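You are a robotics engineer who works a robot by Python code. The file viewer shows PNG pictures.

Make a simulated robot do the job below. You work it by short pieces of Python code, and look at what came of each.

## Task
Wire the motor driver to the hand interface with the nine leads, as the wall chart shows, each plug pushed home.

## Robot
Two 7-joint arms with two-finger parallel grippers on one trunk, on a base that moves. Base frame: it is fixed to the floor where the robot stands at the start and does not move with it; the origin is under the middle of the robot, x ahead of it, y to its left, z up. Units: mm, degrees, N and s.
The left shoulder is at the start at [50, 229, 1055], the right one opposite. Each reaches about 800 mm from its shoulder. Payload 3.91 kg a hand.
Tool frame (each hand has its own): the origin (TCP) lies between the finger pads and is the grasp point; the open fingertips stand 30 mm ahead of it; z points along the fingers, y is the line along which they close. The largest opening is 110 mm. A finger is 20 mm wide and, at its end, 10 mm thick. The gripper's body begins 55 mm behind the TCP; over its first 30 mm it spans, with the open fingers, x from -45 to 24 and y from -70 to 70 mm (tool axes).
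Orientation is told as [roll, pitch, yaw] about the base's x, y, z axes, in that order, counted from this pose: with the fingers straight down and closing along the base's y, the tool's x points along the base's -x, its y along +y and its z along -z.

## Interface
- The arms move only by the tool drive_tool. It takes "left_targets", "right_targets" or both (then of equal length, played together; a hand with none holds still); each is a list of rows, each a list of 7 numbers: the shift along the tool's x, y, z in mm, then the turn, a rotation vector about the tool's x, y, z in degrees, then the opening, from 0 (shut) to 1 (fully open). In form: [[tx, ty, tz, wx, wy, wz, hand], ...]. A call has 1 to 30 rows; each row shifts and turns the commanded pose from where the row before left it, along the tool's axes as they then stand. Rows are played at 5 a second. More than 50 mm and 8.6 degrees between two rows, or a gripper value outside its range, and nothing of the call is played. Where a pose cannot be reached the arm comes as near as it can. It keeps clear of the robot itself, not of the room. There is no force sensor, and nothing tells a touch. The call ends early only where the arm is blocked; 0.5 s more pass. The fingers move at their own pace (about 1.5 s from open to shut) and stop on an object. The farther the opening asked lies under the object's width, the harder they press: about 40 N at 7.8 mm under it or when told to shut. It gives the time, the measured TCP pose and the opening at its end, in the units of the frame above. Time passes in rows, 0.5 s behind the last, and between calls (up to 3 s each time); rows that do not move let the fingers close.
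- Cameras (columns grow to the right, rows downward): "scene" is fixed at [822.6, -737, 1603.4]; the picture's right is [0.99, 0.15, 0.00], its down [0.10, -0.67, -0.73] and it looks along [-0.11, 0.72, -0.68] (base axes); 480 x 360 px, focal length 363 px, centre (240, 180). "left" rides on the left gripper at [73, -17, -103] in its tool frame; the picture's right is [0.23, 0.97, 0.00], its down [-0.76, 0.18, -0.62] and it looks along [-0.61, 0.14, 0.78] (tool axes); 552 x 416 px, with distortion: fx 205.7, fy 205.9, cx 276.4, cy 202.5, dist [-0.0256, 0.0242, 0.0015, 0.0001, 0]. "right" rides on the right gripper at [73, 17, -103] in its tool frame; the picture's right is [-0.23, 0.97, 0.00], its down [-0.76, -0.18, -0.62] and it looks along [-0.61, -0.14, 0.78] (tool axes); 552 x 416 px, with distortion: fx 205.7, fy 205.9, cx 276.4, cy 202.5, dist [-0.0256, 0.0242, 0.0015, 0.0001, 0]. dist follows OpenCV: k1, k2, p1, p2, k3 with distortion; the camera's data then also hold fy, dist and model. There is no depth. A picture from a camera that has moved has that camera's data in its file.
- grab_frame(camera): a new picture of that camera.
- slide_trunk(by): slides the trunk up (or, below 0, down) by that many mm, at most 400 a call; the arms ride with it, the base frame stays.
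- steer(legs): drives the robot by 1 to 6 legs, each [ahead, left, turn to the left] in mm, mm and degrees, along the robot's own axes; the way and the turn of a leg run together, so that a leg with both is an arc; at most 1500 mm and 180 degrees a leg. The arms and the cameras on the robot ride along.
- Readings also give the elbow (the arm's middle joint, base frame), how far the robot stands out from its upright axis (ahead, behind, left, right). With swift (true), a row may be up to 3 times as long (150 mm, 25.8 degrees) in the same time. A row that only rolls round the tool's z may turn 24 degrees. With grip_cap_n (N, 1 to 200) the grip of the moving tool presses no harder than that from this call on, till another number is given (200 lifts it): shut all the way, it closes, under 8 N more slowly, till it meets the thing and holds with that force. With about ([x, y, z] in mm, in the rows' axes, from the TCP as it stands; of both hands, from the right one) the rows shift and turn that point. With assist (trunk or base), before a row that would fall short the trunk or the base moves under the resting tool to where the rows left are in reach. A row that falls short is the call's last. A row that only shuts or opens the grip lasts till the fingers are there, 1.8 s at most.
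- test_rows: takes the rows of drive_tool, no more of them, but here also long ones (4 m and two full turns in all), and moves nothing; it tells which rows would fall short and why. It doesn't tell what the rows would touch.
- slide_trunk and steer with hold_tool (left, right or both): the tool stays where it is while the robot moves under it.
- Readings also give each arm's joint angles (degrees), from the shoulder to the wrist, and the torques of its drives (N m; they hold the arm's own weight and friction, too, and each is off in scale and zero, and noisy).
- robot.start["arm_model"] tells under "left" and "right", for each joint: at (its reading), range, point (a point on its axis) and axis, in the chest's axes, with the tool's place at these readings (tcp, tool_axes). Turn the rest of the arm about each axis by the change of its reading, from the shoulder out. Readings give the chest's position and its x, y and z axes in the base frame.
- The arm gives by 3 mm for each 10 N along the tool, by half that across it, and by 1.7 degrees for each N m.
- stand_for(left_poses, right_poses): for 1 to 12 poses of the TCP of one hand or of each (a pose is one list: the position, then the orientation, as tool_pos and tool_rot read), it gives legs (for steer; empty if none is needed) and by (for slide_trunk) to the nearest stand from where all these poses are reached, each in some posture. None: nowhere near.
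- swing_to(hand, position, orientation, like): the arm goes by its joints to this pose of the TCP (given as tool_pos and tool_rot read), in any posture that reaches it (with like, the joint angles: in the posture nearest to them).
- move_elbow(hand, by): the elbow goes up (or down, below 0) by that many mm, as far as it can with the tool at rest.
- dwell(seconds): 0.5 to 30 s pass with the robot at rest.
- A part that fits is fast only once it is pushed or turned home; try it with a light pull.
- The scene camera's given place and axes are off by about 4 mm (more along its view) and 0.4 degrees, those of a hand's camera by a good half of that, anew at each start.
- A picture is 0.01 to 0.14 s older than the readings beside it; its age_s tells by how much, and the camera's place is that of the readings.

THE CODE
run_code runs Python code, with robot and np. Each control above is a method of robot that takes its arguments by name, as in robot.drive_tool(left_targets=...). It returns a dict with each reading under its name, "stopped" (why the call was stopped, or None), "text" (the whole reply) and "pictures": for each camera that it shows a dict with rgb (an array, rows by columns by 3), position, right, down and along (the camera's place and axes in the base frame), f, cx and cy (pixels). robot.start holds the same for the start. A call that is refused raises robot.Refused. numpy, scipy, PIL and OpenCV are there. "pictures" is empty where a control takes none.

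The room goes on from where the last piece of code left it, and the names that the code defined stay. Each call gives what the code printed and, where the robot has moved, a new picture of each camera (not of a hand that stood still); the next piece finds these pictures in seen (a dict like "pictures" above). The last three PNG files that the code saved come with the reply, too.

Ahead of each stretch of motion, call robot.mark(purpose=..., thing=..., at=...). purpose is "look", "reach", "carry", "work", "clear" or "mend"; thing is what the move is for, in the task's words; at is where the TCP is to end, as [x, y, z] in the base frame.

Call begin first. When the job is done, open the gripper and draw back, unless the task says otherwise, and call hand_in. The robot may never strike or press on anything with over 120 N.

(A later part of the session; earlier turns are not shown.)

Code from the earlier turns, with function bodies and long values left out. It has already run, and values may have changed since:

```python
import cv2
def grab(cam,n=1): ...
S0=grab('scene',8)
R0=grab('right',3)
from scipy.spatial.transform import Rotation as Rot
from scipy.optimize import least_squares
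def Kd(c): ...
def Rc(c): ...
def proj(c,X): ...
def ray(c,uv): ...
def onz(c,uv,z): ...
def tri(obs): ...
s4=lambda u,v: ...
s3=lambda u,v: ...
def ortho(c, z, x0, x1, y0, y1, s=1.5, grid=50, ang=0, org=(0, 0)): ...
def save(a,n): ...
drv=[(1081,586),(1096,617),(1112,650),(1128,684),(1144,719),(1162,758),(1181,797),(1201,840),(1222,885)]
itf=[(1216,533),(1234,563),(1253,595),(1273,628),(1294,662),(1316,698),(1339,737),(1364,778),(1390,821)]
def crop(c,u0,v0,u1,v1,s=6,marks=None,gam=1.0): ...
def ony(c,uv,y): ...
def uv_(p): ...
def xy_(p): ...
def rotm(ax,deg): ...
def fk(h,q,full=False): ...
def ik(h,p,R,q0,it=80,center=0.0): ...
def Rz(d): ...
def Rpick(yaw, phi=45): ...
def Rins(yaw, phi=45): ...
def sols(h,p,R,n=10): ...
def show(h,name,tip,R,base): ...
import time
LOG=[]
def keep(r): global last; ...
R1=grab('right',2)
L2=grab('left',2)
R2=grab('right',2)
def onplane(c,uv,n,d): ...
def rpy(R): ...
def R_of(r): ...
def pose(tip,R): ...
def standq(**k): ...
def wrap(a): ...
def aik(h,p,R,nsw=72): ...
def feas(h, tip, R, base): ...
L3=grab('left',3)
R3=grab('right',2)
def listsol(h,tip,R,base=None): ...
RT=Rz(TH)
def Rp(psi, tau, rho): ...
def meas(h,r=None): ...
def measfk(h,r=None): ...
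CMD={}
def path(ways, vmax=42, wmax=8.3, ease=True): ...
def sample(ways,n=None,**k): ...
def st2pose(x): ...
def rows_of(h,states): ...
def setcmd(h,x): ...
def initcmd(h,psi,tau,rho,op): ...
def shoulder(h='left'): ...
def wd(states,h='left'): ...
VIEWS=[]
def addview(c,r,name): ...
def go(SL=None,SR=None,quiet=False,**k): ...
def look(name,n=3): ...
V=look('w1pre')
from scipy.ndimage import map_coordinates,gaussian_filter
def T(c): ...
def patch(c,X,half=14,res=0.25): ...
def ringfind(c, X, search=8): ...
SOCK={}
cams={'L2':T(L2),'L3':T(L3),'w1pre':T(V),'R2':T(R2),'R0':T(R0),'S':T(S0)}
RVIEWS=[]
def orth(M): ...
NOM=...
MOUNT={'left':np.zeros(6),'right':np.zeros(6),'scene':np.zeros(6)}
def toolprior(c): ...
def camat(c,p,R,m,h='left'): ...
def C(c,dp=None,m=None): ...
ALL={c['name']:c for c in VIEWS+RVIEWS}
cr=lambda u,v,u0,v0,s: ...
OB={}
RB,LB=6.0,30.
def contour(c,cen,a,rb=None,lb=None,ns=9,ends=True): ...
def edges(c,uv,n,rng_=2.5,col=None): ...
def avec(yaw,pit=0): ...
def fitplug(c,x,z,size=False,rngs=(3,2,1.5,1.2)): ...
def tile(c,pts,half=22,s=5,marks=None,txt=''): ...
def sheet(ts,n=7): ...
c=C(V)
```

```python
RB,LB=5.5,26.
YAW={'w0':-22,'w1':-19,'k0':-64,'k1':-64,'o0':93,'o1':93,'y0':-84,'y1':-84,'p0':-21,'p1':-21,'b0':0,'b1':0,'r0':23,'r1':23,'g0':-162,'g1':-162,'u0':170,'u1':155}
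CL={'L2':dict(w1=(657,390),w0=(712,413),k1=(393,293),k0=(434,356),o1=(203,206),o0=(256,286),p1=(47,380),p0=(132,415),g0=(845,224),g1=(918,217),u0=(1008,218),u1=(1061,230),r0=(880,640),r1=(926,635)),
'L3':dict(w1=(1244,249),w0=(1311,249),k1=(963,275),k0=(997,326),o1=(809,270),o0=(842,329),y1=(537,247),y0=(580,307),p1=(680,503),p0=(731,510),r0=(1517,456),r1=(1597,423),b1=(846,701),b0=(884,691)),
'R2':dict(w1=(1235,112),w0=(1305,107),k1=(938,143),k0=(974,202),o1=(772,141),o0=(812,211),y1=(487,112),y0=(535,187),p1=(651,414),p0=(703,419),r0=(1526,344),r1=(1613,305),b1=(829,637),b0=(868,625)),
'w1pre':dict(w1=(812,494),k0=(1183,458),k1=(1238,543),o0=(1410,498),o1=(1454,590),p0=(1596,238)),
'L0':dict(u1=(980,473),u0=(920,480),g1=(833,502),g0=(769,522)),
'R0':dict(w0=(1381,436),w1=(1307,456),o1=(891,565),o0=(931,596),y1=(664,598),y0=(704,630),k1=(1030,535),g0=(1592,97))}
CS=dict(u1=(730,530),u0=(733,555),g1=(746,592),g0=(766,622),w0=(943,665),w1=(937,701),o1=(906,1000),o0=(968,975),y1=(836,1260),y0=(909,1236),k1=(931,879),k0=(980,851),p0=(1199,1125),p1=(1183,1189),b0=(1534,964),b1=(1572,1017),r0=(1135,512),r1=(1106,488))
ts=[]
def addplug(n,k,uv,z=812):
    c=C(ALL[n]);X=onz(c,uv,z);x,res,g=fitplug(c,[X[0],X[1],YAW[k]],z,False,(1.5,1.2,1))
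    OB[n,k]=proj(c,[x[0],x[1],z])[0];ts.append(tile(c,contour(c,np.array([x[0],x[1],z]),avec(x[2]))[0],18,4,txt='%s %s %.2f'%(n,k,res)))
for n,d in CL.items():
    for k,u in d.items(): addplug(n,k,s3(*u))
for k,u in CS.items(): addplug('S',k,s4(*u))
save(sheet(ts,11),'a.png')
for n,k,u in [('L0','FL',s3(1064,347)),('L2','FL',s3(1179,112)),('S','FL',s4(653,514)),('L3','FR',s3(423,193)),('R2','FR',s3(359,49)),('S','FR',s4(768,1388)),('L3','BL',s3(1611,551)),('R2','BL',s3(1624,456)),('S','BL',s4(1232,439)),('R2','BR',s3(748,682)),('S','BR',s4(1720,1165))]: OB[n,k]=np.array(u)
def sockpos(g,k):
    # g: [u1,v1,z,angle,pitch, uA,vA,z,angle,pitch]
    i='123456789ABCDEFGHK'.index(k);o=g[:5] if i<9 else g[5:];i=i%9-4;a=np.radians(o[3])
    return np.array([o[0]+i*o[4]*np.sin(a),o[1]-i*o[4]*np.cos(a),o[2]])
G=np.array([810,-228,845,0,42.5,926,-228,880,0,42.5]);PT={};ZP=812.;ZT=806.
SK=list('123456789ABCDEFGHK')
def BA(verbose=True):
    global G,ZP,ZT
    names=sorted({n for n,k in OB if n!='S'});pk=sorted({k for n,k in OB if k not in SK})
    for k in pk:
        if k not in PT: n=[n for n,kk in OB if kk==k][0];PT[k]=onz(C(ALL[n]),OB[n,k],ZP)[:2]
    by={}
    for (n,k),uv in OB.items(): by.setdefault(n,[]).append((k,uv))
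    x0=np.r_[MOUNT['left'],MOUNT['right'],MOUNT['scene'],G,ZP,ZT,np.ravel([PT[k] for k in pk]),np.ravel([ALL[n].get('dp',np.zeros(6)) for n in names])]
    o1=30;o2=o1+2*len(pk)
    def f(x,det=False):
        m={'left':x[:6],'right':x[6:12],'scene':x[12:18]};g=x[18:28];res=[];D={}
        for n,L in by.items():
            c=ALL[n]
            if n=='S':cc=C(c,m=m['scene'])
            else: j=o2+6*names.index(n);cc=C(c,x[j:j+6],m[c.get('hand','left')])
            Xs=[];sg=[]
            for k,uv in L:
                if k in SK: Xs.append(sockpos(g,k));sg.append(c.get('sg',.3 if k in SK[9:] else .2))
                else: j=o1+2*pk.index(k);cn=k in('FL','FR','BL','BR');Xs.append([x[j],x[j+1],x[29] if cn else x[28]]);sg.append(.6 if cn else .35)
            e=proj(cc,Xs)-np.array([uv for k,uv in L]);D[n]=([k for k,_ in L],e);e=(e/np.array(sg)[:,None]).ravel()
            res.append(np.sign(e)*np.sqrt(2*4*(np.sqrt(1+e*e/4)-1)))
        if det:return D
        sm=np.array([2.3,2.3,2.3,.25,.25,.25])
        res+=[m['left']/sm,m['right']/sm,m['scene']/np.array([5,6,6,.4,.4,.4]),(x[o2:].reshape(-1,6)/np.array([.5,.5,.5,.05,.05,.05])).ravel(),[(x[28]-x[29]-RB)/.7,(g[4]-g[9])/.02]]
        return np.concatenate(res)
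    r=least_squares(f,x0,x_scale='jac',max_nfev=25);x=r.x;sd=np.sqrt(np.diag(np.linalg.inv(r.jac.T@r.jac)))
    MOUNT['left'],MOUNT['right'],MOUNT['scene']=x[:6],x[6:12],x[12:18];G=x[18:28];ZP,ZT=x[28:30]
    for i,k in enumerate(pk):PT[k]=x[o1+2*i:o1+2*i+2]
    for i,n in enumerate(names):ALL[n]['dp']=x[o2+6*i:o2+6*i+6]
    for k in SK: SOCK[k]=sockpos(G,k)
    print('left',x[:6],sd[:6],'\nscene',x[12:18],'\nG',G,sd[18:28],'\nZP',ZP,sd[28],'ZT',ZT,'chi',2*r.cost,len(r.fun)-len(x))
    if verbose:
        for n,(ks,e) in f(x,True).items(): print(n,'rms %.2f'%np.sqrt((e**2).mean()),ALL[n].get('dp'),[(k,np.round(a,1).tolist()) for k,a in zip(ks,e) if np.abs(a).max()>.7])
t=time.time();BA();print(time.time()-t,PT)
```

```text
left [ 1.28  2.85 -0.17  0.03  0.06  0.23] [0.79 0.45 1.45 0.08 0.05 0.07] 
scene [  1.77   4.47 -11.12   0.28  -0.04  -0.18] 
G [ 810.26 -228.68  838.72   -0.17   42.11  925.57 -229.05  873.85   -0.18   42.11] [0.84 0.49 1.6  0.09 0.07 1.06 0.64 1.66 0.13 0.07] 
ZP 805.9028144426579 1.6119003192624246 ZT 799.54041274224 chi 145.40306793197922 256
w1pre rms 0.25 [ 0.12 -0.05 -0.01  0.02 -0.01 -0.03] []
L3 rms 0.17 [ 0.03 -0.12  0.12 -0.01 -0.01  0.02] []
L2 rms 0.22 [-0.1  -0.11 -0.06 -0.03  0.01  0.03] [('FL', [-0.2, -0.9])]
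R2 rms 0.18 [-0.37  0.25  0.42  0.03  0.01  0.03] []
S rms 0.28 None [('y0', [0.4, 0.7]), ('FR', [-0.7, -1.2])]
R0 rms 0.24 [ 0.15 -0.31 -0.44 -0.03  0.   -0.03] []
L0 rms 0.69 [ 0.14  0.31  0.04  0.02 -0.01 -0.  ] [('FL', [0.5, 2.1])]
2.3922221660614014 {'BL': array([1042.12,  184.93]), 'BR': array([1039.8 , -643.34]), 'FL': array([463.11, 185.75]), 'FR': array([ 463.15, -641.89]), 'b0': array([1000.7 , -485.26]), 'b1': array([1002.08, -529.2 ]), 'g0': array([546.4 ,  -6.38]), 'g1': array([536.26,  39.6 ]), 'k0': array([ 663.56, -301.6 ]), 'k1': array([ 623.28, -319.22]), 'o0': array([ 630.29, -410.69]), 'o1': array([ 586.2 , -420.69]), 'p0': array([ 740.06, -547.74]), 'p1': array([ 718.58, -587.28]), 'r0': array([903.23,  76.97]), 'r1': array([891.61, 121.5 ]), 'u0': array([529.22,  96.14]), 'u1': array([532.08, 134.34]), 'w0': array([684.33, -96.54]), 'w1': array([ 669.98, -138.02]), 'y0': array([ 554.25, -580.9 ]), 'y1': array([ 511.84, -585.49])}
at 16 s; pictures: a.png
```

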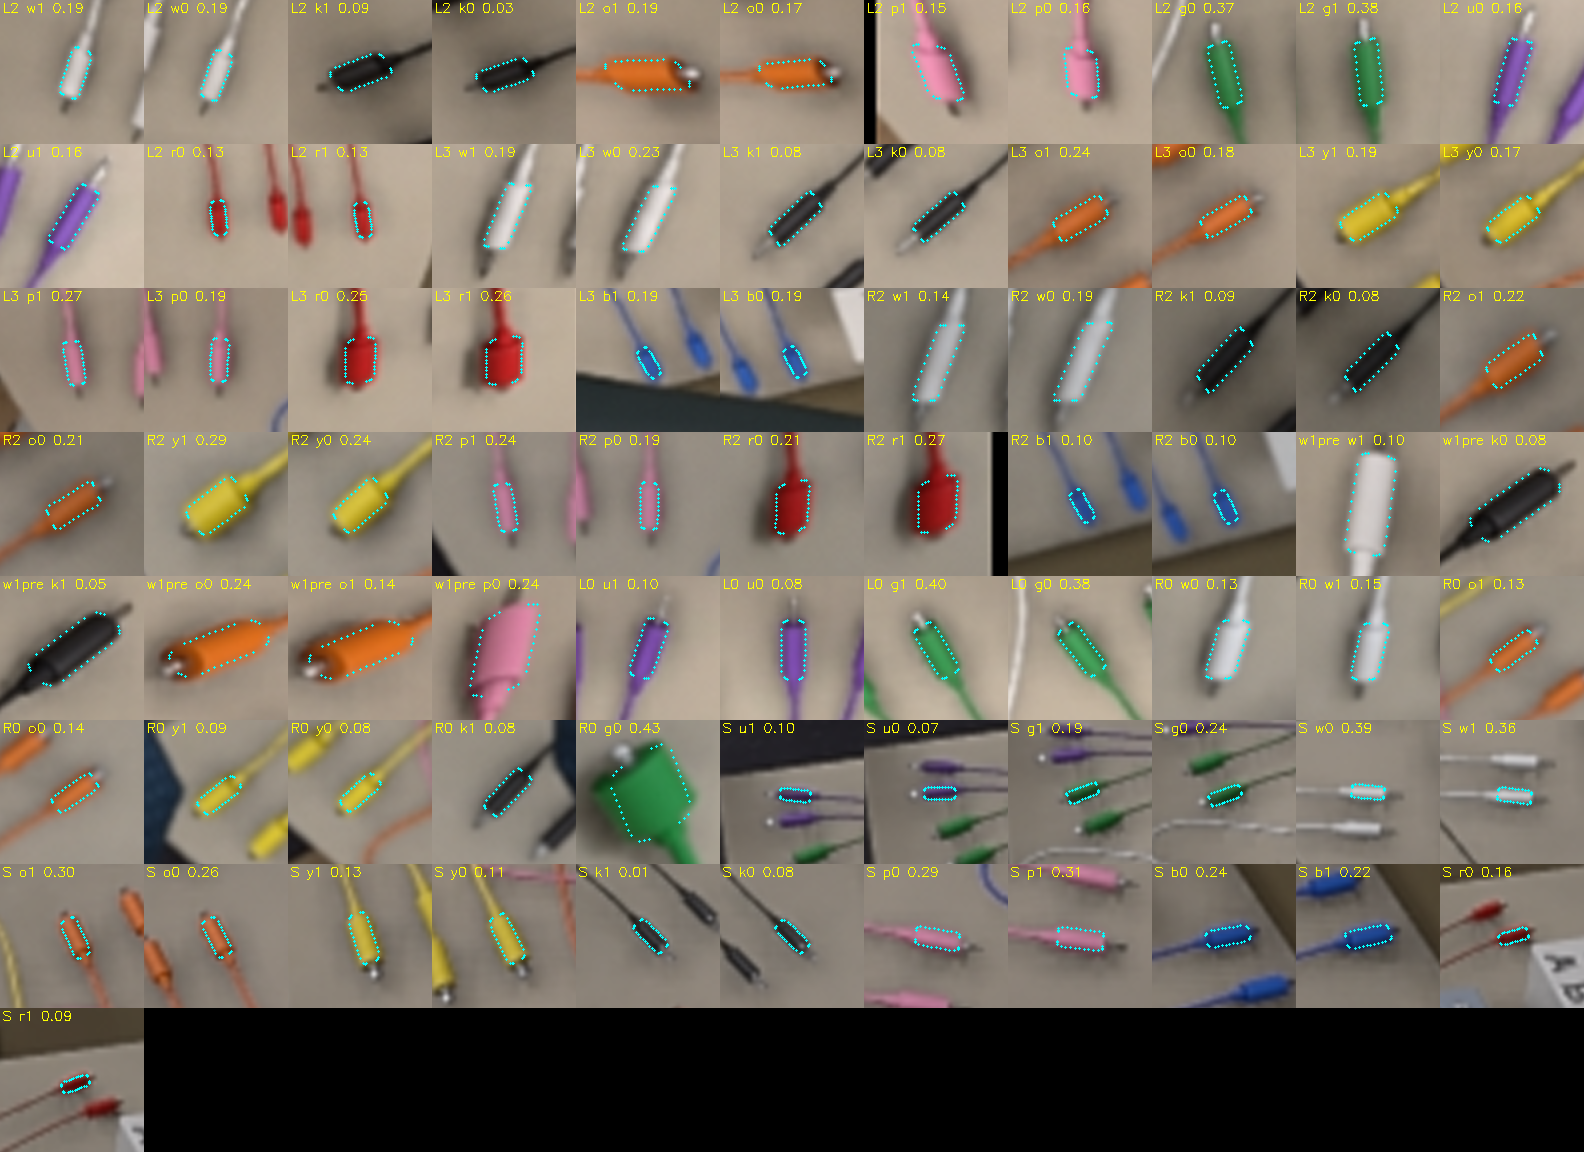

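```python
def toolcam(c,m=None):
    return camat(c,np.zeros(3),np.eye(3),MOUNT['left'] if m is None else m)
out=[]
for c,gp in [(ALL['L3'],110),(V,36.1)]:
    tc=toolcam(c)
    for sg in(-1,1):
        m=proj(tc,[[10,sg*gp/2,30],[-10,sg*gp/2,30],[10,sg*(gp/2+10),30],[10,sg*gp/2,10],[10,sg*gp/2,-10]]);print(m.round(1).tolist())
        u0,v0=int(m[0,0])-25,int(m[0,1])-10
        out.append(crop(c,u0,v0,u0+50,v0+50,14,m,0.7));print(u0,v0)
save(sheet(out,2),'a.png')
```

```text
[[196.2, 141.4], [196.3, 167.1], [180.8, 138.1], [185.7, 154.5], [172.2, 171.4]]
171 131
[[347.7, 174.2], [336.8, 195.2], [359.9, 176.9], [355.7, 189.6], [365.8, 209.0]]
322 164
[[250.6, 153.0], [246.5, 177.0], [236.2, 149.9], [247.2, 167.0], [243.0, 185.1]]
225 143
[[300.3, 163.8], [292.6, 186.3], [313.5, 166.6], [303.0, 178.6], [306.5, 197.4]]
275 153
at 16 s; pictures: a.png
```

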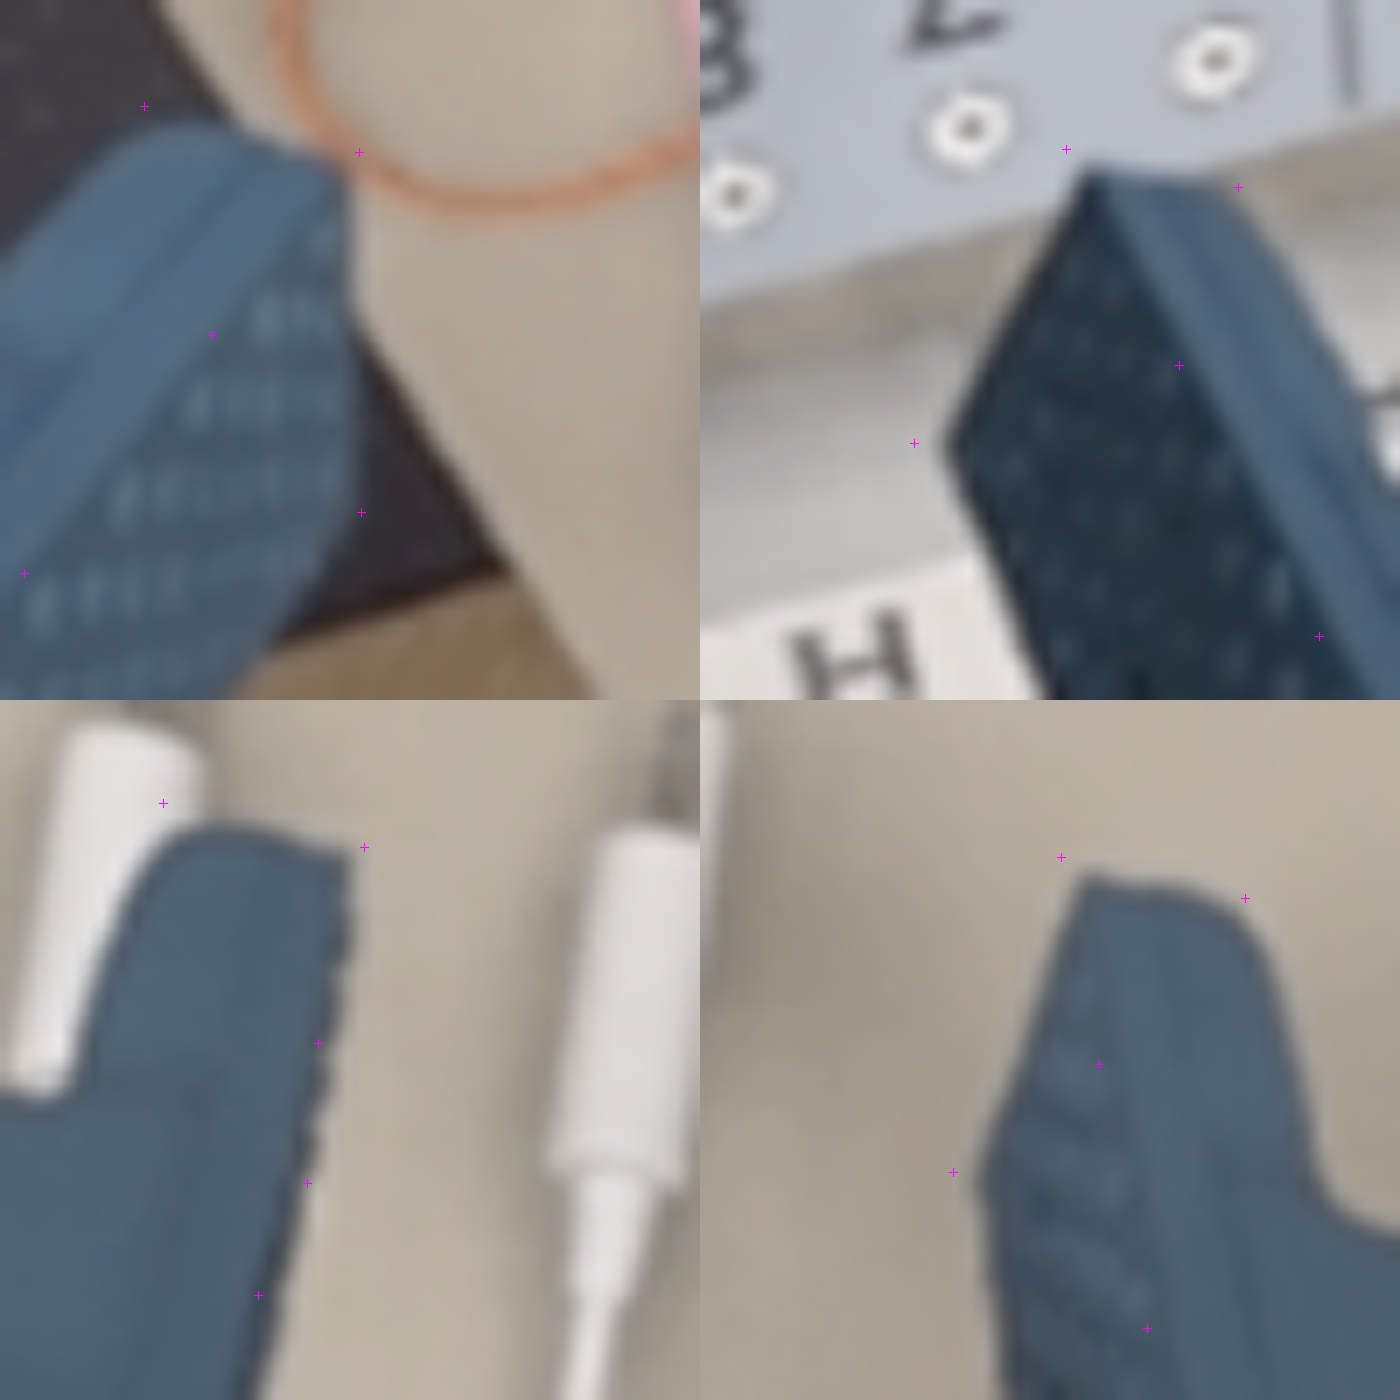

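```python
MOUNT['left'][:3]+=np.array([0.2,0,-0.5]);ZT=800.0;ZP=805.5
for k in SK: SOCK[k][2]+=0.45
c=C(V);x,res,g=fitplug(c,[670,-138,-19],ZP,True);print(x,res)
cen=np.array([x[0],x[1],ZP]);a=avec(x[2])
for nm,u in [('tip',(706,213)),('boot',(634,730))]: print(nm,(onz(c,cr(*u,215,125,12),ZP)-cen)@a)
OFF=c['tp']-CMD['left']['p'];print('off',OFF)
OFF=0.5*(OFF+np.array([-1.2,0.4,0.7]))
def graspstate(x,op,phi=45,s=6.0,hc=0.3,rho=180,dpsi=0):
    a=avec(x[2]);R=Rp(x[2],90-phi,rho)
    vert=np.array([x[0],x[1],ZT+hc])-s*a
    return np.r_[vert+10*R[:,0]-OFF,x[2]+dpsi,90-phi,rho,op]
gs=graspstate(x,28);print(gs)
def chk(S):
    t=robot.test_rows(left_targets=rows_of('left',S))['text'];print(len(S),'rows;',t);return t.startswith('every')
def mark(p,th,x): robot.mark(purpose=p,thing=th,at=[float(v) for v in xy_(st2pose(x)[0])])
S=np.vstack([sample([CMD['left']['x'],gs+[0,0,14,0,0,0,0]],vmax=28),gs+[0,0,4,0,0,0,0],gs])
if chk(S):
    mark('reach','white lead, first plug',gs);go(S);V=look('w1g0');c=C(V)
    x2,res,g=fitplug(c,x[:3],ZP,True);print(x2,res,'off',c['tp']-CMD['left']['p'])
    save(crop(V,225,125,325,215,12,contour(c,np.array([x2[0],x2[1],ZP]),avec(x2[2]),*x2[3:])[0]),'a.png')
```

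```text
[ 670.05 -138.06  -18.95    5.46   26.61] 0.07512167724625538
tip 27.39019638262515
boot -24.93427843457572
off [-1.42  0.64  0.38]
[ 672.37 -138.93  806.83  -18.95   45.    180.     28.  ]
5 rows; every row is in reach
t 17.5 cmd tip [ 672.37 -138.93  806.83  -18.95   45.    180.     28.  ] err [-0.52 -0.77  0.86] [-1.36 -0.83  0.74] rot [ 0.2  -0.28 -0.26] gap 28.1 
 q [100.2, 124.7, -142.3, 128.7, 7.7, -28.6, -115.4] chestz 1160.4 ["left joints allow a turn about the tool's z of: [120.0, -330.0]"]
[ 670.1  -138.99  -18.49    6.07   26.33] 0.10602922027461263 off [-1.46 -0.99  0.53]
at 18 s; pictures: scene, left, a.png
```

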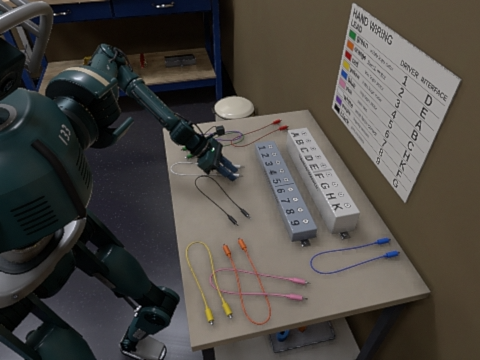

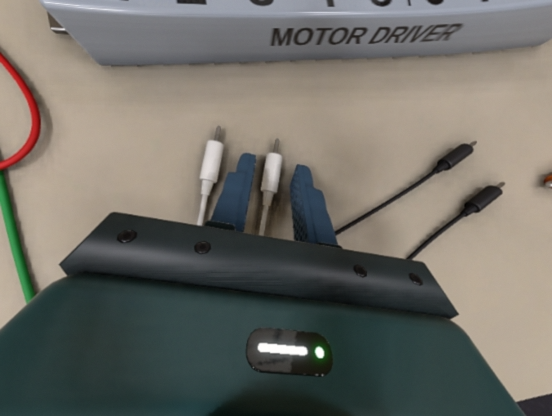

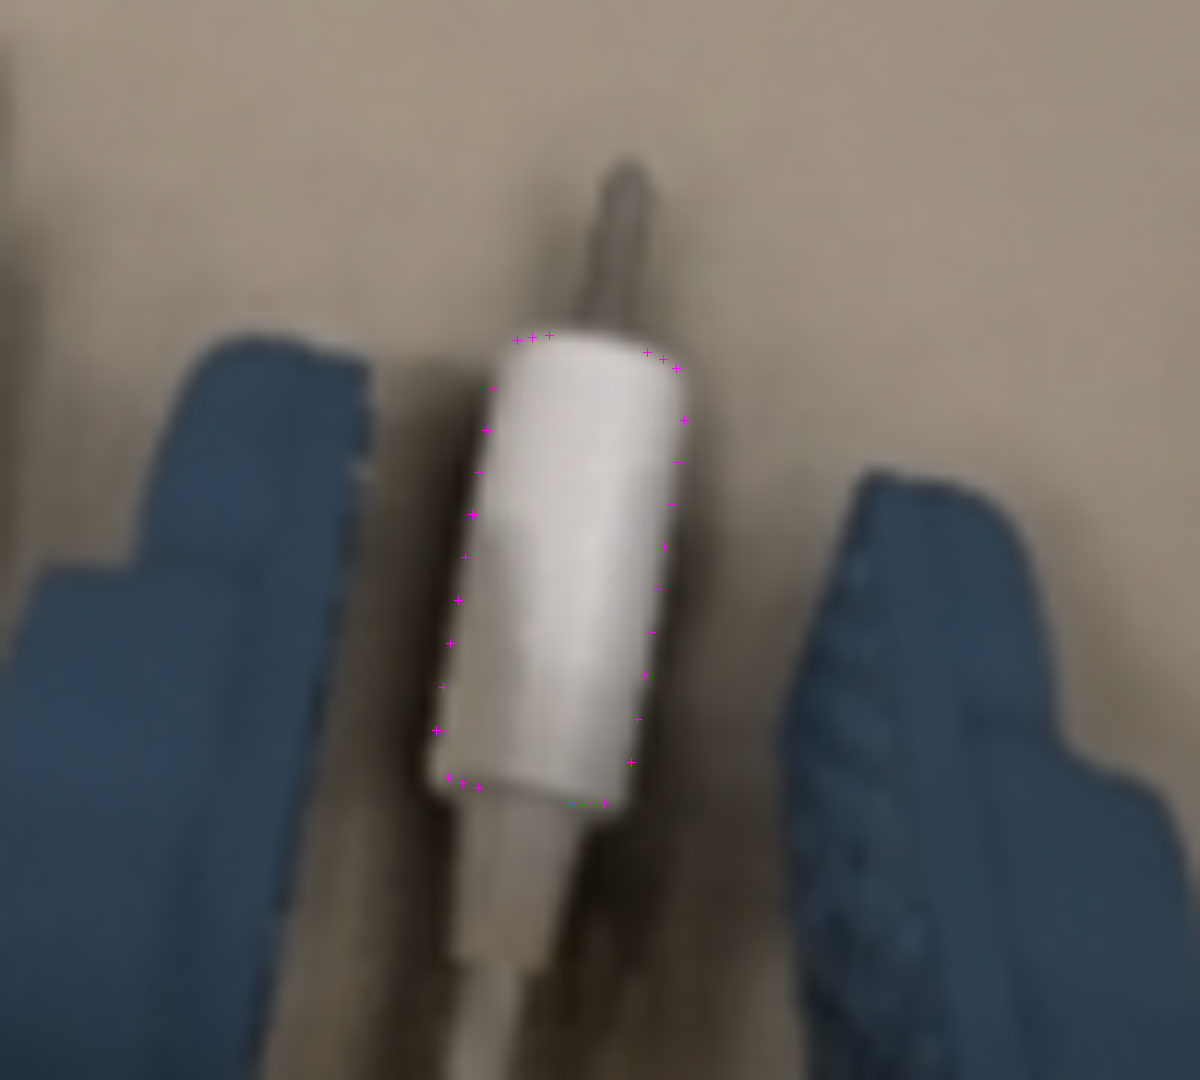

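```python
RB,LB=6.3,26.4
for k in('w0','w1','k0','k1'):
    x_,res,g=fitplug(c,[*PT[k],YAW[k]],ZP,True);OB['w1g0',k]=proj(c,[x_[0],x_[1],ZP])[0];print(k,x_,res,PT[k])
ALL['w1g0']=V
def hold(op,n=1):
    x=CMD['left']['x'].copy();x[6]=op;return np.array([x]*n)
go(hold(0));V=look('w1g');c=C(V)
x3,res,g=fitplug(c,x2[:3],ZP,True);print(x3,res,'off',c['tp']-CMD['left']['p'])
save(crop(V,225,125,325,215,12,contour(c,np.array([x3[0],x3[1],ZP]),avec(x3[2]),*x3[3:])[0]),'a.png')
print(last['left_joint torques'],LOG[-2]['left_joint torques'])
```

```text
w0 [684.22 -97.5  -18.42   5.88  26.46] 0.07943535345940089 [684.33 -96.54]
w1 [ 669.87 -138.91  -18.47    6.07   26.82] 0.09815963044914539 [ 669.98 -138.02]
k0 [ 663.4  -302.96  -66.23    5.71   27.39] 0.020368765827889317 [ 663.56 -301.6 ]
k1 [ 623.04 -320.65  -66.55    5.7    27.52] 0.06540031424257728 [ 623.28 -319.22]
t 18.9 cmd tip [ 672.37 -138.93  806.83  -18.95   45.    180.      0.  ] err [-0.32  0.55  0.26] [-1.03  0.16  0.75] rot [ 0.17 -0.16  0.17] gap 10.4 
 q [100.4, 124.8, -142.4, 128.7, 7.6, -29.0, -115.1] chestz 1160.5 ["left joints allow a turn about the tool's z of: [120.0, -330.0]"]
[ 670.45 -139.66  -17.1     5.19   26.93] 0.25523623025198283 off [-1.14  0.19  0.12]
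[-1.46, -1.9, 5.15, 2.53, -0.24, 0.31, -0.1] [-1.49, -1.16, 4.84, 2.56, -0.24, 0.34, -0.07]
at 19 s; pictures: scene, left, a.png
```

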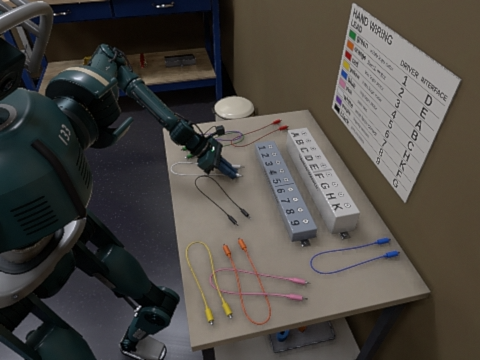

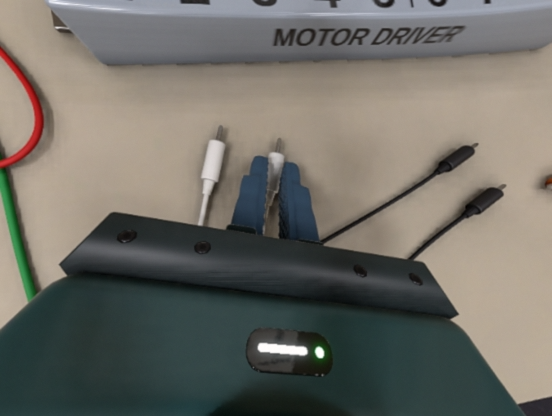

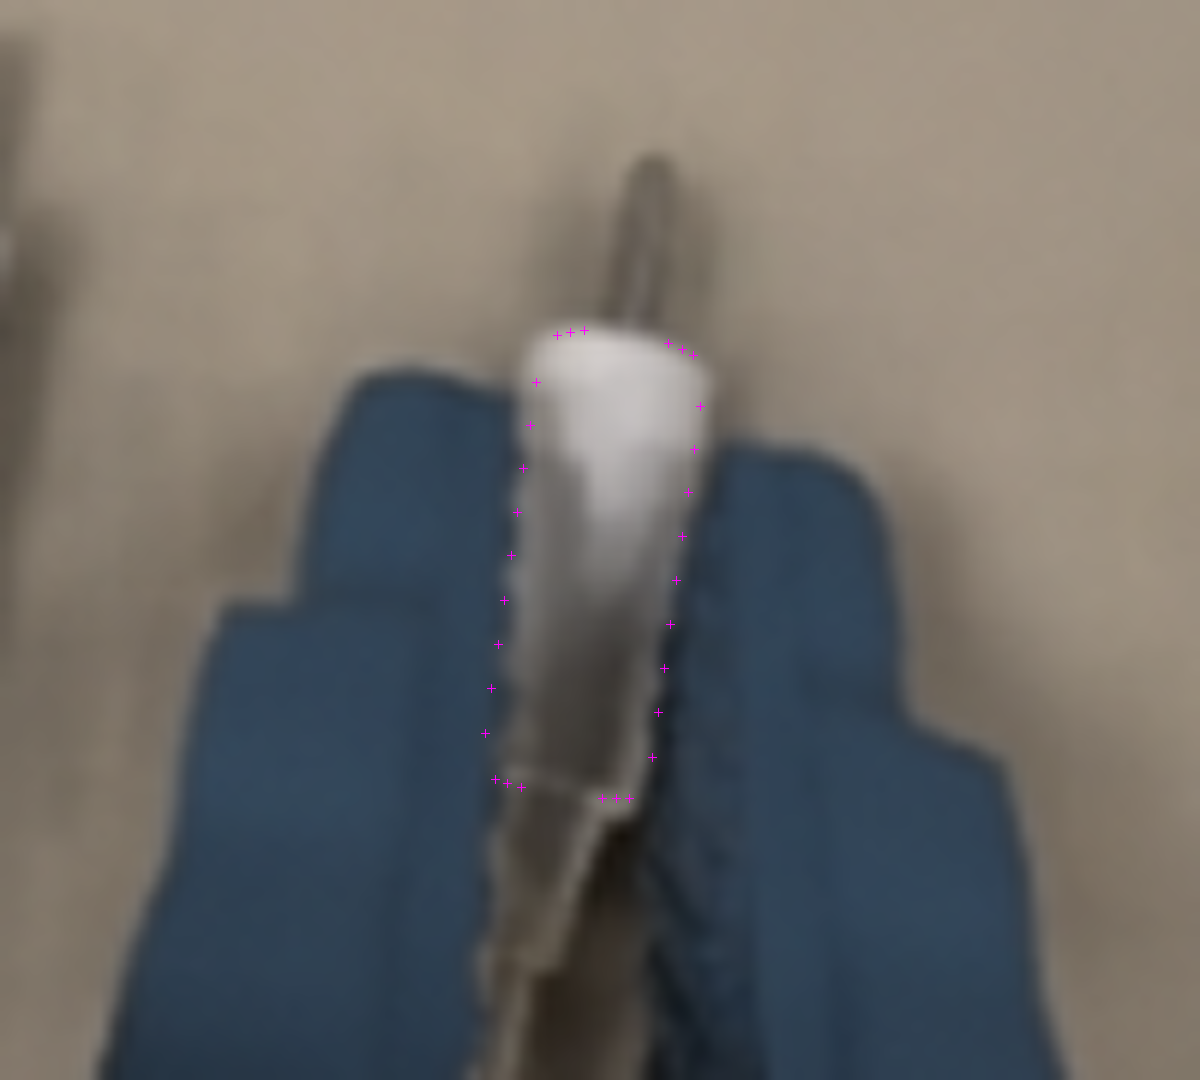

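```python
RB,LB,LP=6.0,26.5,14.0;ZP=806.0
def intool(c,X): return c['tR'].T@(np.array(X)-c['tp'])
tipX=onz(c,cr(655,154,225,125,12),ZP);print('tip',tipX,intool(c,tipX),'centre',intool(c,[x3[0],x3[1],ZP]),'axis',c['tR'].T@avec(x3[2]))
c0=C(ALL['w1g0']);print(intool(c0,onz(c0,cr(629,160,225,125,12),ZP)))
def R2st(R,ref):
    z=R[:,2];psi=np.degrees(np.arctan2(z[1],z[0]));tau=np.degrees(np.arccos(-z[2]));psi=ref[0]+wrap(psi-ref[0])
    M=Rp(psi,tau,0).T@R;rho=np.degrees(np.arctan2(M[1,0],M[0,0]));return np.array([psi,tau,ref[2]+wrap(rho-ref[2])])
def chest():
    return RT.T@np.array(last['chest position']),RT.T@orth(np.array(last['chest axes']).T)
def iks(x,nsw=72):
    cp,cR=chest();p,R=st2pose(x);o=aik('left',cR.T@(p-cp),cR.T@R,nsw)
    return None if o is None else o[(o[:,2]<10)&(o[:,9]+cp[2]>920)]
def fkt(q):
    cp,cR=chest();p,R=fk('left',q);return cp+cR@p,cR@R
HP=[[x_,y_,z_] for x_ in(-10,10) for y_,z_ in((-20,30),(20,30),(-28,5),(28,5))]+[[x_,y_,z_] for x_ in(-45,24) for y_ in(-72,0,72) for z_ in(-55,-110)]+[[x_,y_,z_] for x_,z_ in((70,-95),(100,-115),(85,-135)) for y_ in(-35,0)]+[[50*np.cos(t),50*np.sin(t),z_] for t in np.arange(8)*np.pi/4 for z_ in(-140,-230)]
HP=np.array(HP,float)
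def ground(P):
    z=np.full(len(P),ZT);m=(P[:,1]<-20)&(P[:,1]>-440)
    z[m&(P[:,0]>755)&(P[:,0]<840)]=839;z[m&(P[:,0]>868)&(P[:,0]<955)]=874;z[P[:,0]>1040]=3000;return z
def clear(S,extra=None):
    out=[]
    for x in S:
        p,R=st2pose(x);P=p+(HP if extra is None else np.vstack([HP,extra]))@R.T;out.append(int((P[:,2]-ground(P)).min()))
    return out
TIP=intool(c,tipX);TIP[1]=0.;AX=np.array([np.sqrt(.5),0,np.sqrt(.5)])
def insstate(k,h,psi,tau=45,rho=0,op=0):
    R=Rp(psi,tau,rho);return np.r_[SOCK[k]+[0,0,h]-R@TIP+30*R[:,2]-OFF,psi,tau,rho,op]
OFF=np.array([-1.1,0.,0.5])
xg=insstate('7',20,-25,rho=360);o=iks(xg,36);print(xg);print(np.round(o).astype(int))
S=sample([CMD['left']['x'],CMD['left']['x']+[5,-5,45,0,0,15,0],[740,-220,950,-22,45,270,0],xg+[0,0,25,0,0,-15,0],xg]);chk(S);print(clear(S,TIP))
```

```text
tip [ 696.39 -147.77  806.  ] [18.13  0.58 49.6 ] centre [-1.04  1.27 30.35] axis [ 0.71 -0.03  0.71]
[17.39 -0.94 49.56]
[ 810.16 -312.46  885.35  -25.     45.    360.      0.  ]
[[   2   40    7  116 -151   73 -161   77  429 -236   11]
 [   1   48    2  116 -148   69 -153   73  460 -206   16]
 [   1   57   -4  116 -146   64 -145   73  487 -172   18]
 [   3   65  -12  116 -145   59 -137   78  508 -134   19]
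 [  10   73  -24  116 -144   54 -128   86  523  -94   20]
 [  31   80  -49  116 -145   49 -119   98  531  -54   19]
 [  83   82 -106  116 -147   44 -110  113  533  -13   17]
 [ 119   76 -147  116 -150   40  -99  131  528   26    0]
 [   2   40    7  116   29  -73   19   77  429 -236   28]
 [   1   48    2  116   32  -69   27   73  460 -206   28]
 [   1   57   -4  116   34  -64   35   73  487 -172   28]
 [   3   65  -12  116   35  -59   43   78  508 -134   28]
 [  10   73  -24  116   36  -54   52   86  523  -94   28]
 [  31   80  -49  116   35  -49   61   98  531  -54   28]
 [  83   82 -106  116   33  -44   70  113  533  -13   28]
 [ 119   76 -147  116   30  -40   81  131  528   26    0]
 [ -45  119    7  116 -161   32  -72  174  498   94    3]
 [ -45  119    7  116   19  -32  108  174  498   94   21]
 [ -44  128    1  116   10  -30  124  197  474  122   19]
 [ -45  136   -4  116    0  -29  142  220  445  144   11]
 [ -46  144   -9  116  -10  -30  159  243  412  160    3]]
23 rows; left hand would fall short: row 21, 22, 23 (row 21: joint 2, 7 at its end (1 is at the shoulder); short by 8.0 mm and 8.0 degrees; another posture of the arm reaches the last pose; with assist the robot looks for a place from which the rows are in reach)
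[24, 43, 57, 71, 84, 96, 107, 117, 125, 131, 135, 125, 93, 89, 85, 79, 74, 67, 60, 53, 46, 34, 19]
at 19 s; pictures: scene
```

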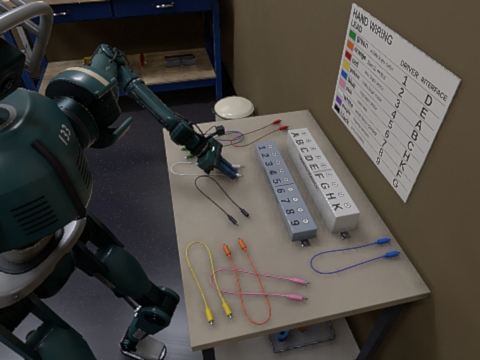

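```python
def qnow(): return np.array(last['left_joint angles'],float)
def pick_ik(x,branch,elz=None,qref=None):
    o=iks(x,180);o=o[np.sign(o[:,5])==branch]
    if qref is None:qref=qnow()
    e0=fk('left',qref,True)[2][3]
    cost=np.linalg.norm(o[:,7:10]-e0,axis=1)*0.1+np.abs(o[:,:3]-qref[:3]).sum(1)*0.05-np.minimum(o[:,-1],25)*3
    return o[cost.argmin(),:7]
def jways(x0,q0,x1,q1,n=9,bump=(0,0,0)):
    W=[];ref=x0[3:6]
    for t in np.linspace(0,1,n+2)[1:-1]:
        p,R=fkt(q0+(q1-q0)*t);ref=R2st(R,ref);W.append(np.r_[p+30*R[:,2]-OFF+np.array(bump)*np.sin(np.pi*t),ref,x0[6]+(x1[6]-x0[6])*t])
    return W
x0=CMD['left']['x'];xl=x0+[5,-5,40,0,0,0,0];ql=pick_ik(xl,-1);xh=xg+[0,0,25,0,0,0,0];qh=pick_ik(xh,1,qref=ql);print(ql,qh)
W=jways(xl,ql,xh,qh);print(np.round(W))
S=sample([x0,xl,*W,xh,xg]);chk(S);print(clear(S,TIP))
```

```text
[  97.45  126.57 -132.39  133.33   21.61  -32.38 -125.48] [  95.85   82.68 -115.06  117.86 -141.72   45.85 -112.6 ]
[[ 717. -176.  886.  -24.   57.  193.    0.]
 [ 733. -219.  919.  -33.   65.  206.    0.]
 [ 732. -263.  940.  -44.   69.  220.    0.]
 [ 720. -301.  945.  -54.   69.  234.    0.]
 [ 705. -326.  936.  -63.   65.  249.    0.]
 [ 697. -337.  917.  -68.   57.  264.    0.]
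 [ 704. -336.  897.  -68.   48.  282.    0.]
 [ 727. -327.  884.  -59.   41.  305.    0.]
 [ 765. -317.  887.  -42.   39.  334.    0.]]
26 rows; every row is in reach
[40, 59, 67, 78, 86, 89, 91, 93, 94, 95, 95, 95, 95, 96, 97, 98, 92, 83, 76, 67, 62, 42, 22, 28, 39, 19]
at 19 s; pictures: scene
```

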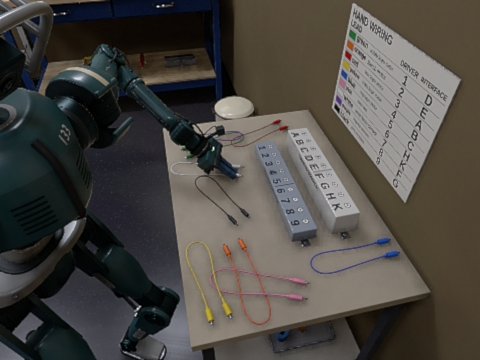

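```python
W=np.array(jways(xl,ql,xh,qh));tt=np.linspace(0,1,11)[1:-1,None]
lin=xl[:3]+(xh[:3]-xl[:3])*tt+np.sin(np.pi*tt)*np.array([-10,-25,45])
W[:,:3]=0.4*W[:,:3]+0.6*lin;W[:,2]=np.maximum(W[:,2],np.where(tt[:,0]>.5,xh[2]+5,0))
S=sample([x0,xl,*W,xh,xg]);print(np.round(W));print(clear(S,TIP))
if chk(S):
    mark('carry','white lead, first plug to driver socket 7',xg);go(S);V=look('w1h');c=C(V)
    m=proj(c,[c['tp']+c['tR']@TIP,*[SOCK[k] for k in SK]])
    save(crop(V,120,40,440,260,5,m),'a.png')
    Sc=grab('scene',3);save(crop(Sc,150,90,390,270,6),'b.png')
```

```text
[[ 699. -172.  874.  -24.   57.  193.    0.]
 [ 712. -203.  899.  -33.   65.  206.    0.]
 [ 718. -234.  917.  -44.   69.  220.    0.]
 [ 720. -261.  927.  -54.   69.  234.    0.]
 [ 722. -282.  928.  -63.   65.  249.    0.]
 [ 728. -296.  923.  -68.   57.  264.    0.]
 [ 739. -304.  915.  -68.   48.  282.    0.]
 [ 758. -307.  915.  -59.   41.  305.    0.]
 [ 782. -309.  915.  -42.   39.  334.    0.]]
[40, 54, 58, 66, 69, 69, 69, 70, 72, 75, 77, 80, 85, 91, 97, 105, 103, 99, 94, 67, 69, 52, 51, 49, 47, 19]
26 rows; every row is in reach
t 24.6 cmd tip [ 810.16 -312.46  885.35  -25.     45.    360.      0.  ] err [-1.41  0.5   0.73] [-2.42  0.94 -0.47] rot [ 0.04 -0.24 -0.06] gap 10.3 
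 q [79.6, 81.6, -103.1, 116.2, -147.8, 44.3, -109.2] chestz 1163.7 ["left joints allow a turn about the tool's z of: [60.0, -280.0]"]
at 25 s; pictures: scene, left, a.png, b.png
```

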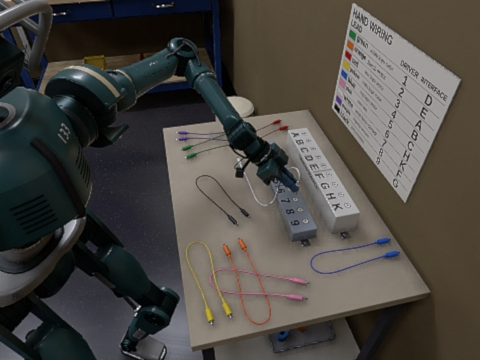

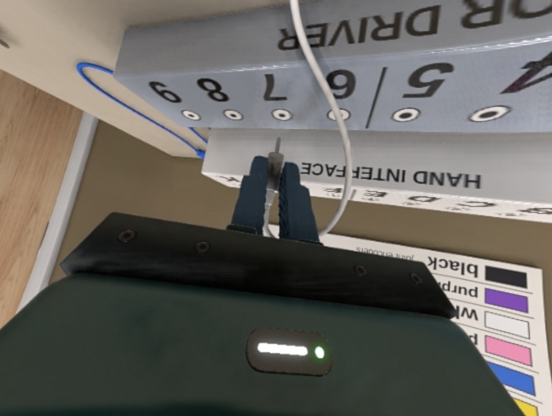

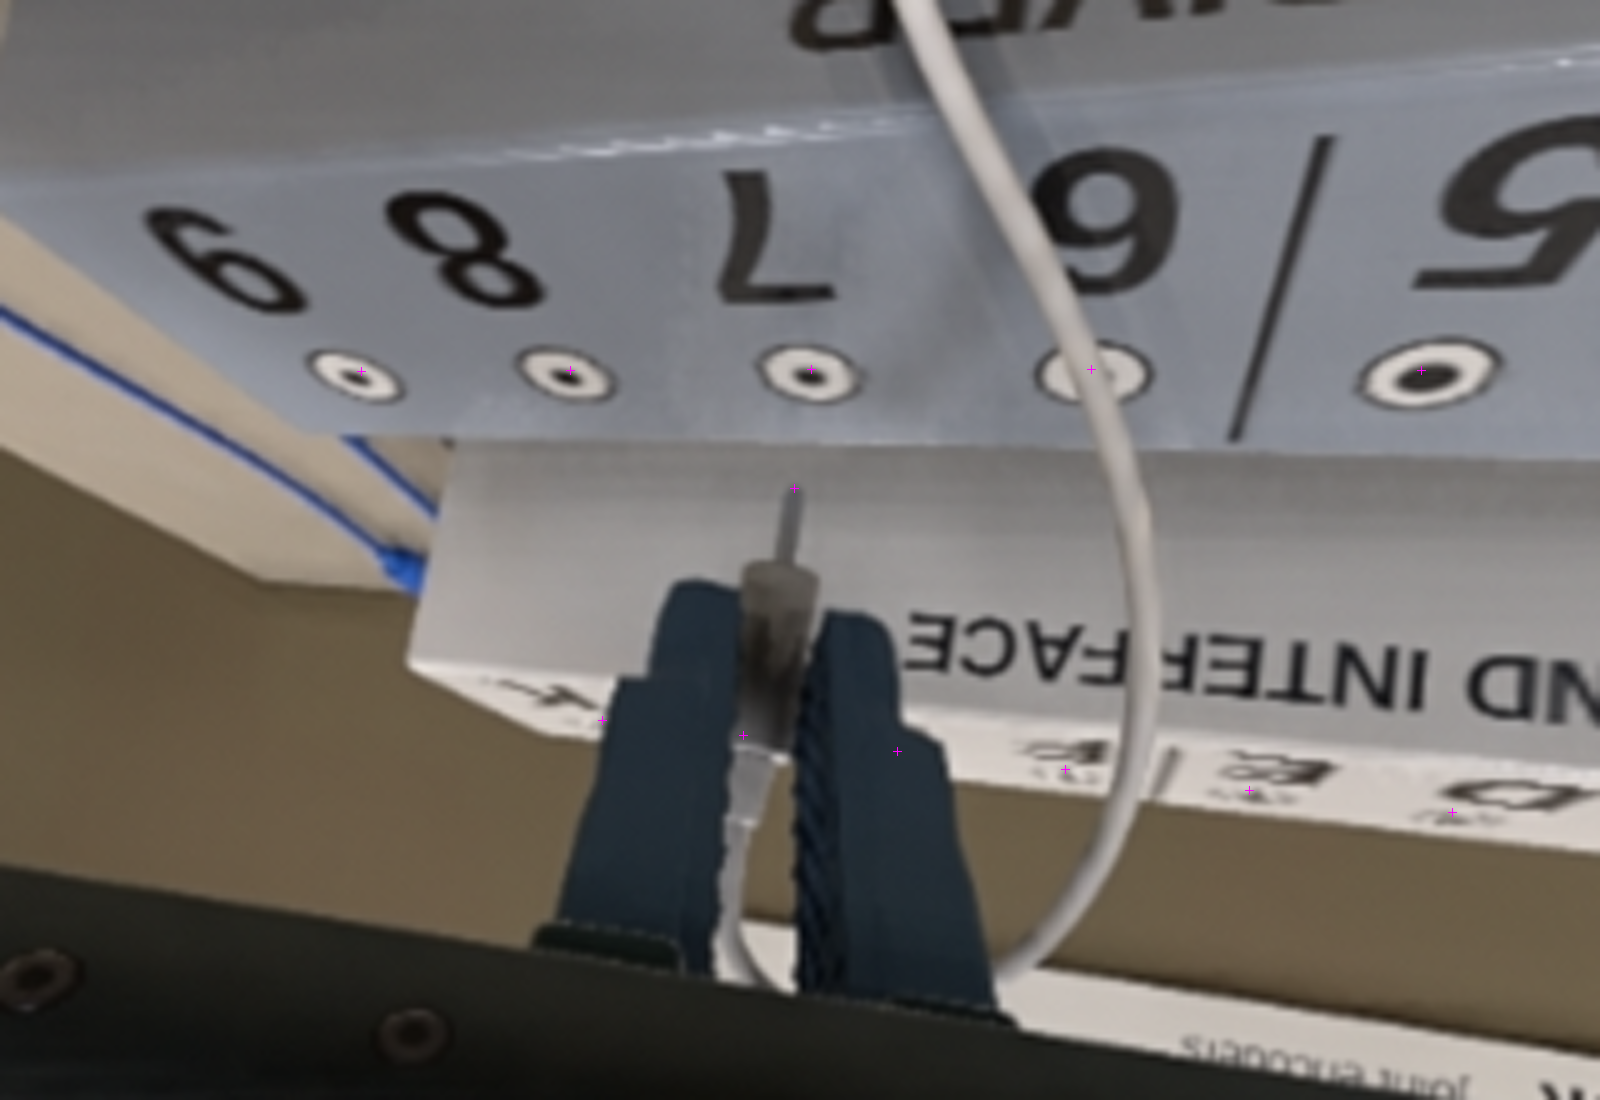

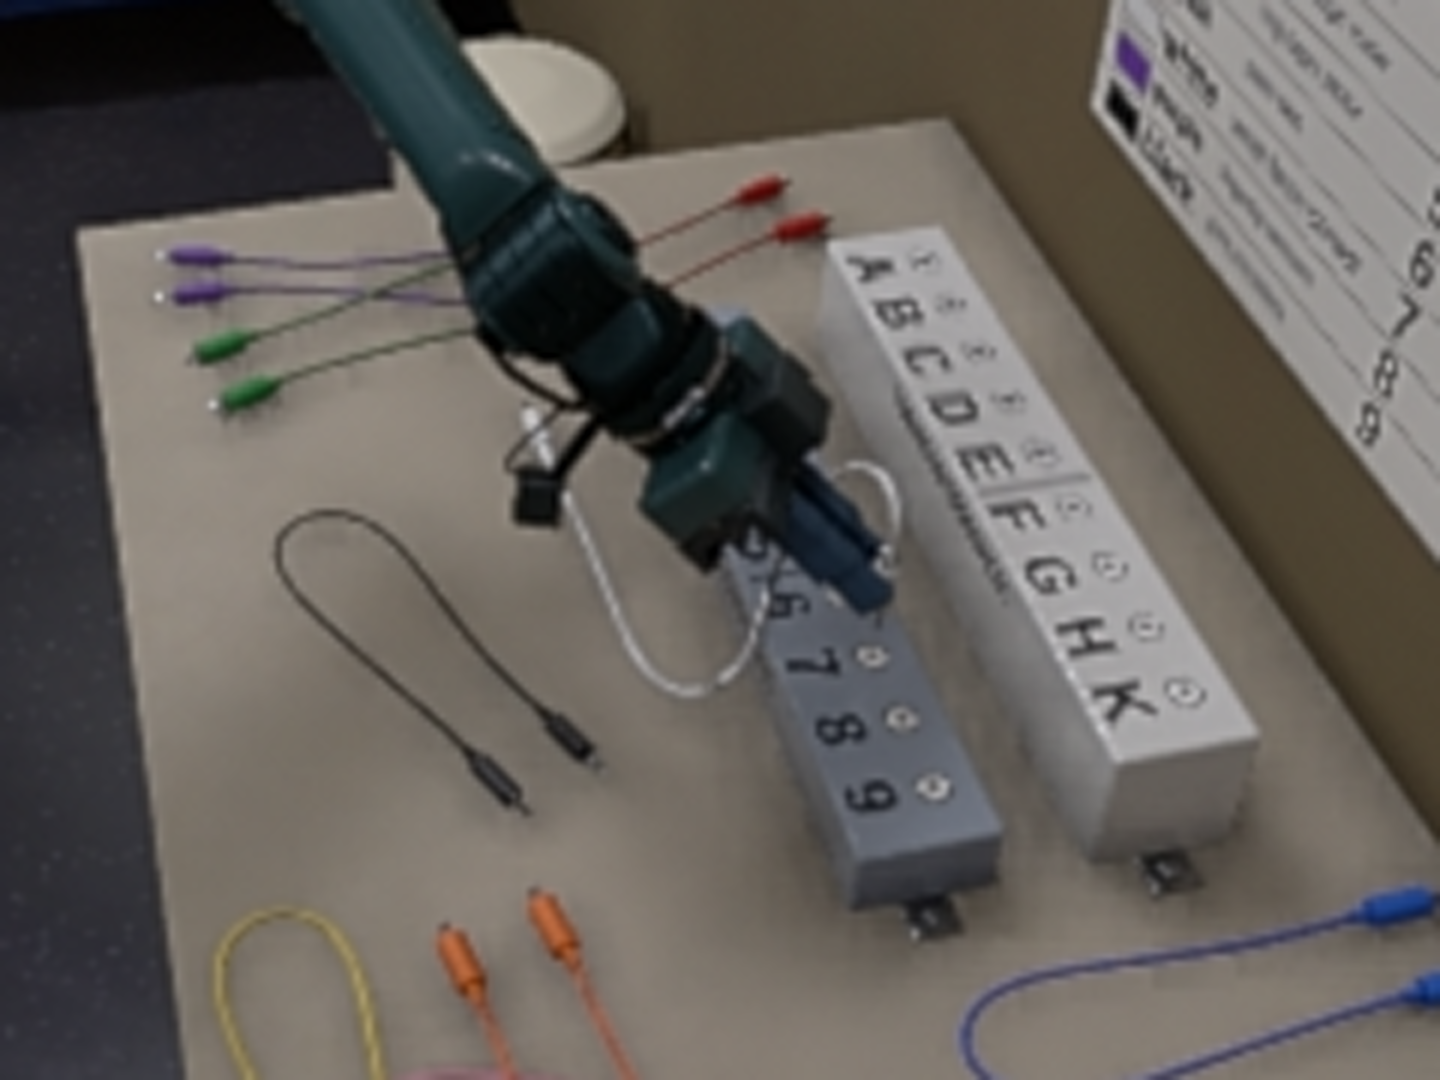

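```python
RING=[3.0,7.6,8.6];BL=0.75
def rays(c,uv):
    K,d=Kd(c);p=cv2.undistortPointsIter(np.array(uv,float).reshape(-1,1,2),K,d,None,None,(3,30,1e-9))[:,0]
    return np.c_[p,np.ones(len(p))]@Rc(c)
def ringfit(c,X,size=False,search=3,excl=None):
    X=np.array(X,float);th=np.linspace(0,2*np.pi,16);b=proj(c,X+np.c_[15*np.cos(th),15*np.sin(th),0*th])
    u0,v0=np.floor(b.min(0)).astype(int)-2;u1,v1=np.ceil(b.max(0)).astype(int)+3
    if (X-c['position'])@c['along']<30 or u0<0 or v0<0 or u1>c['rgb'].shape[1] or v1>c['rgb'].shape[0]: return None
    ss=4;uu=u0-.5+(np.arange((u1-u0)*ss)+.5)/ss;vv=v0-.5+(np.arange((v1-v0)*ss)+.5)/ss;U,W=np.meshgrid(uu,vv)
    d=rays(c,np.c_[U.ravel(),W.ravel()]);Pw=c['position']+d*((X[2]-c['position'][2])/d[:,2])[:,None];A=(Pw[:,0]-X[0]).reshape(U.shape);B=(Pw[:,1]-X[1]).reshape(U.shape)
    I=c['rgbf'][v0:v1,u0:u1].mean(2);ds=lambda a:a.reshape(v1-v0,ss,u1-u0,ss).mean((1,3))
    def model(x):
        rr=np.hypot(A-x[0],B-x[1]);R_=x[2:5] if size else RING;bl=x[5] if size else BL
        return [ds(gaussian_filter(np.clip((r-rr)/.4+.5,0,1),bl*ss)) for r in R_]
    def res(x,msk,ret=False):
        m=model(x);M=np.stack([m[0]+m[2]-m[1],m[1]-m[0],1-m[2]],-1)[msk];y=I[msk];w=np.ones(len(y))
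        for _ in range(3):
            co=np.linalg.lstsq(M*w[:,None],y*w,rcond=None)[0];e=M@co-y;w=1/np.sqrt(1+(e/10)**2)
        return (e,co) if ret else e
    a,b_=ds(A),ds(B);ex=np.ones(I.shape,bool) if excl is None else ~excl[v0:v1,u0:u1]
    best=None
    for dx in np.arange(-search,search+.1,1.5):
        for dy in np.arange(-search,search+.1,1.5):
            x=np.r_[dx,dy,RING,BL];e=np.abs(res(x,(np.hypot(a,b_)<13)&ex)).mean()
            if best is None or e<best[0]:best=(e,x)
    x=best[1] if size else best[1][:2]
    for _ in range(2):
        msk=(np.hypot(a-x[0],b_-x[1])<11.5)&ex;x=least_squares(res,x,args=(msk,),loss='soft_l1',f_scale=8,diff_step=None,x_scale=1,max_nfev=15).x
    e,co=res(x,msk,True)
    return dict(uv=proj(c,X+[x[0],x[1],0])[0],d=x,q=np.sqrt((e**2).mean())/max(co[1]-co[0],1),co=co)
ALL['w1h']=V
for n,ks in [('w1h','45789'),('w1pre','1234')]:
    for k in ks:
        f=ringfit(C(ALL[n]),SOCK[k],True);print(n,k,f)
```

```text
w1h 4 {'uv': array([487.69, 114.07]), 'd': array([1.68, 2.08, 3.65, 7.11, 8.29, 0.68]), 'q': np.float64(0.07758768901947295), 'co': array([ 61.18, 210.05, 148.26])}
w1h 5 {'uv': array([405.02, 114.93]), 'd': array([1.65, 1.18, 3.58, 7.15, 8.25, 0.65]), 'q': np.float64(0.06153988942545191), 'co': array([ 49.39, 205.36, 142.95])}
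w1h 7 {'uv': array([281.44, 114.68]), 'd': array([ 1.74, -0.69,  2.66,  7.06,  8.36,  0.63]), 'q': np.float64(0.06813920281064818), 'co': array([ 64.77, 192.17, 132.5 ])}
w1h 8 {'uv': array([232.81, 114.84]), 'd': array([ 1.85, -1.65,  2.73,  7.02,  8.52,  0.61]), 'q': np.float64(0.06618847151531361), 'co': array([ 65.18, 187.71, 127.79])}
w1h 9 {'uv': array([190.76, 115.07]), 'd': array([ 1.93, -2.65,  2.61,  7.15,  8.42,  0.59]), 'q': np.float64(0.046087921366864903), 'co': array([ 56.73, 205.35, 137.45])}
w1pre 1 {'uv': array([172.39,  28.49]), 'd': array([-0.24,  0.02,  3.37,  7.17,  8.17,  0.73]), 'q': np.float64(0.035126571422618234), 'co': array([ 25.74, 234.08, 160.37])}
w1pre 2 {'uv': array([216.04,  28.13]), 'd': array([-0.2 ,  0.04,  3.41,  7.08,  8.09,  0.7 ]), 'q': np.float64(0.0450415603629484), 'co': array([ 32.52, 231.72, 158.92])}
w1pre 3 {'uv': array([256.58,  27.54]), 'd': array([-0.21,  0.02,  3.35,  7.12,  8.11,  0.69]), 'q': np.float64(0.030428377808378756), 'co': array([ 32.73, 229.77, 157.16])}
w1pre 4 {'uv': array([294.49,  26.82]), 'd': array([-0.18, -0.05,  3.38,  7.05,  8.14,  0.69]), 'q': np.float64(0.034215102062402865), 'co': array([ 35.07, 227.63, 155.3 ])}
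at 25 s; pictures: none, as the robot has not moved
```

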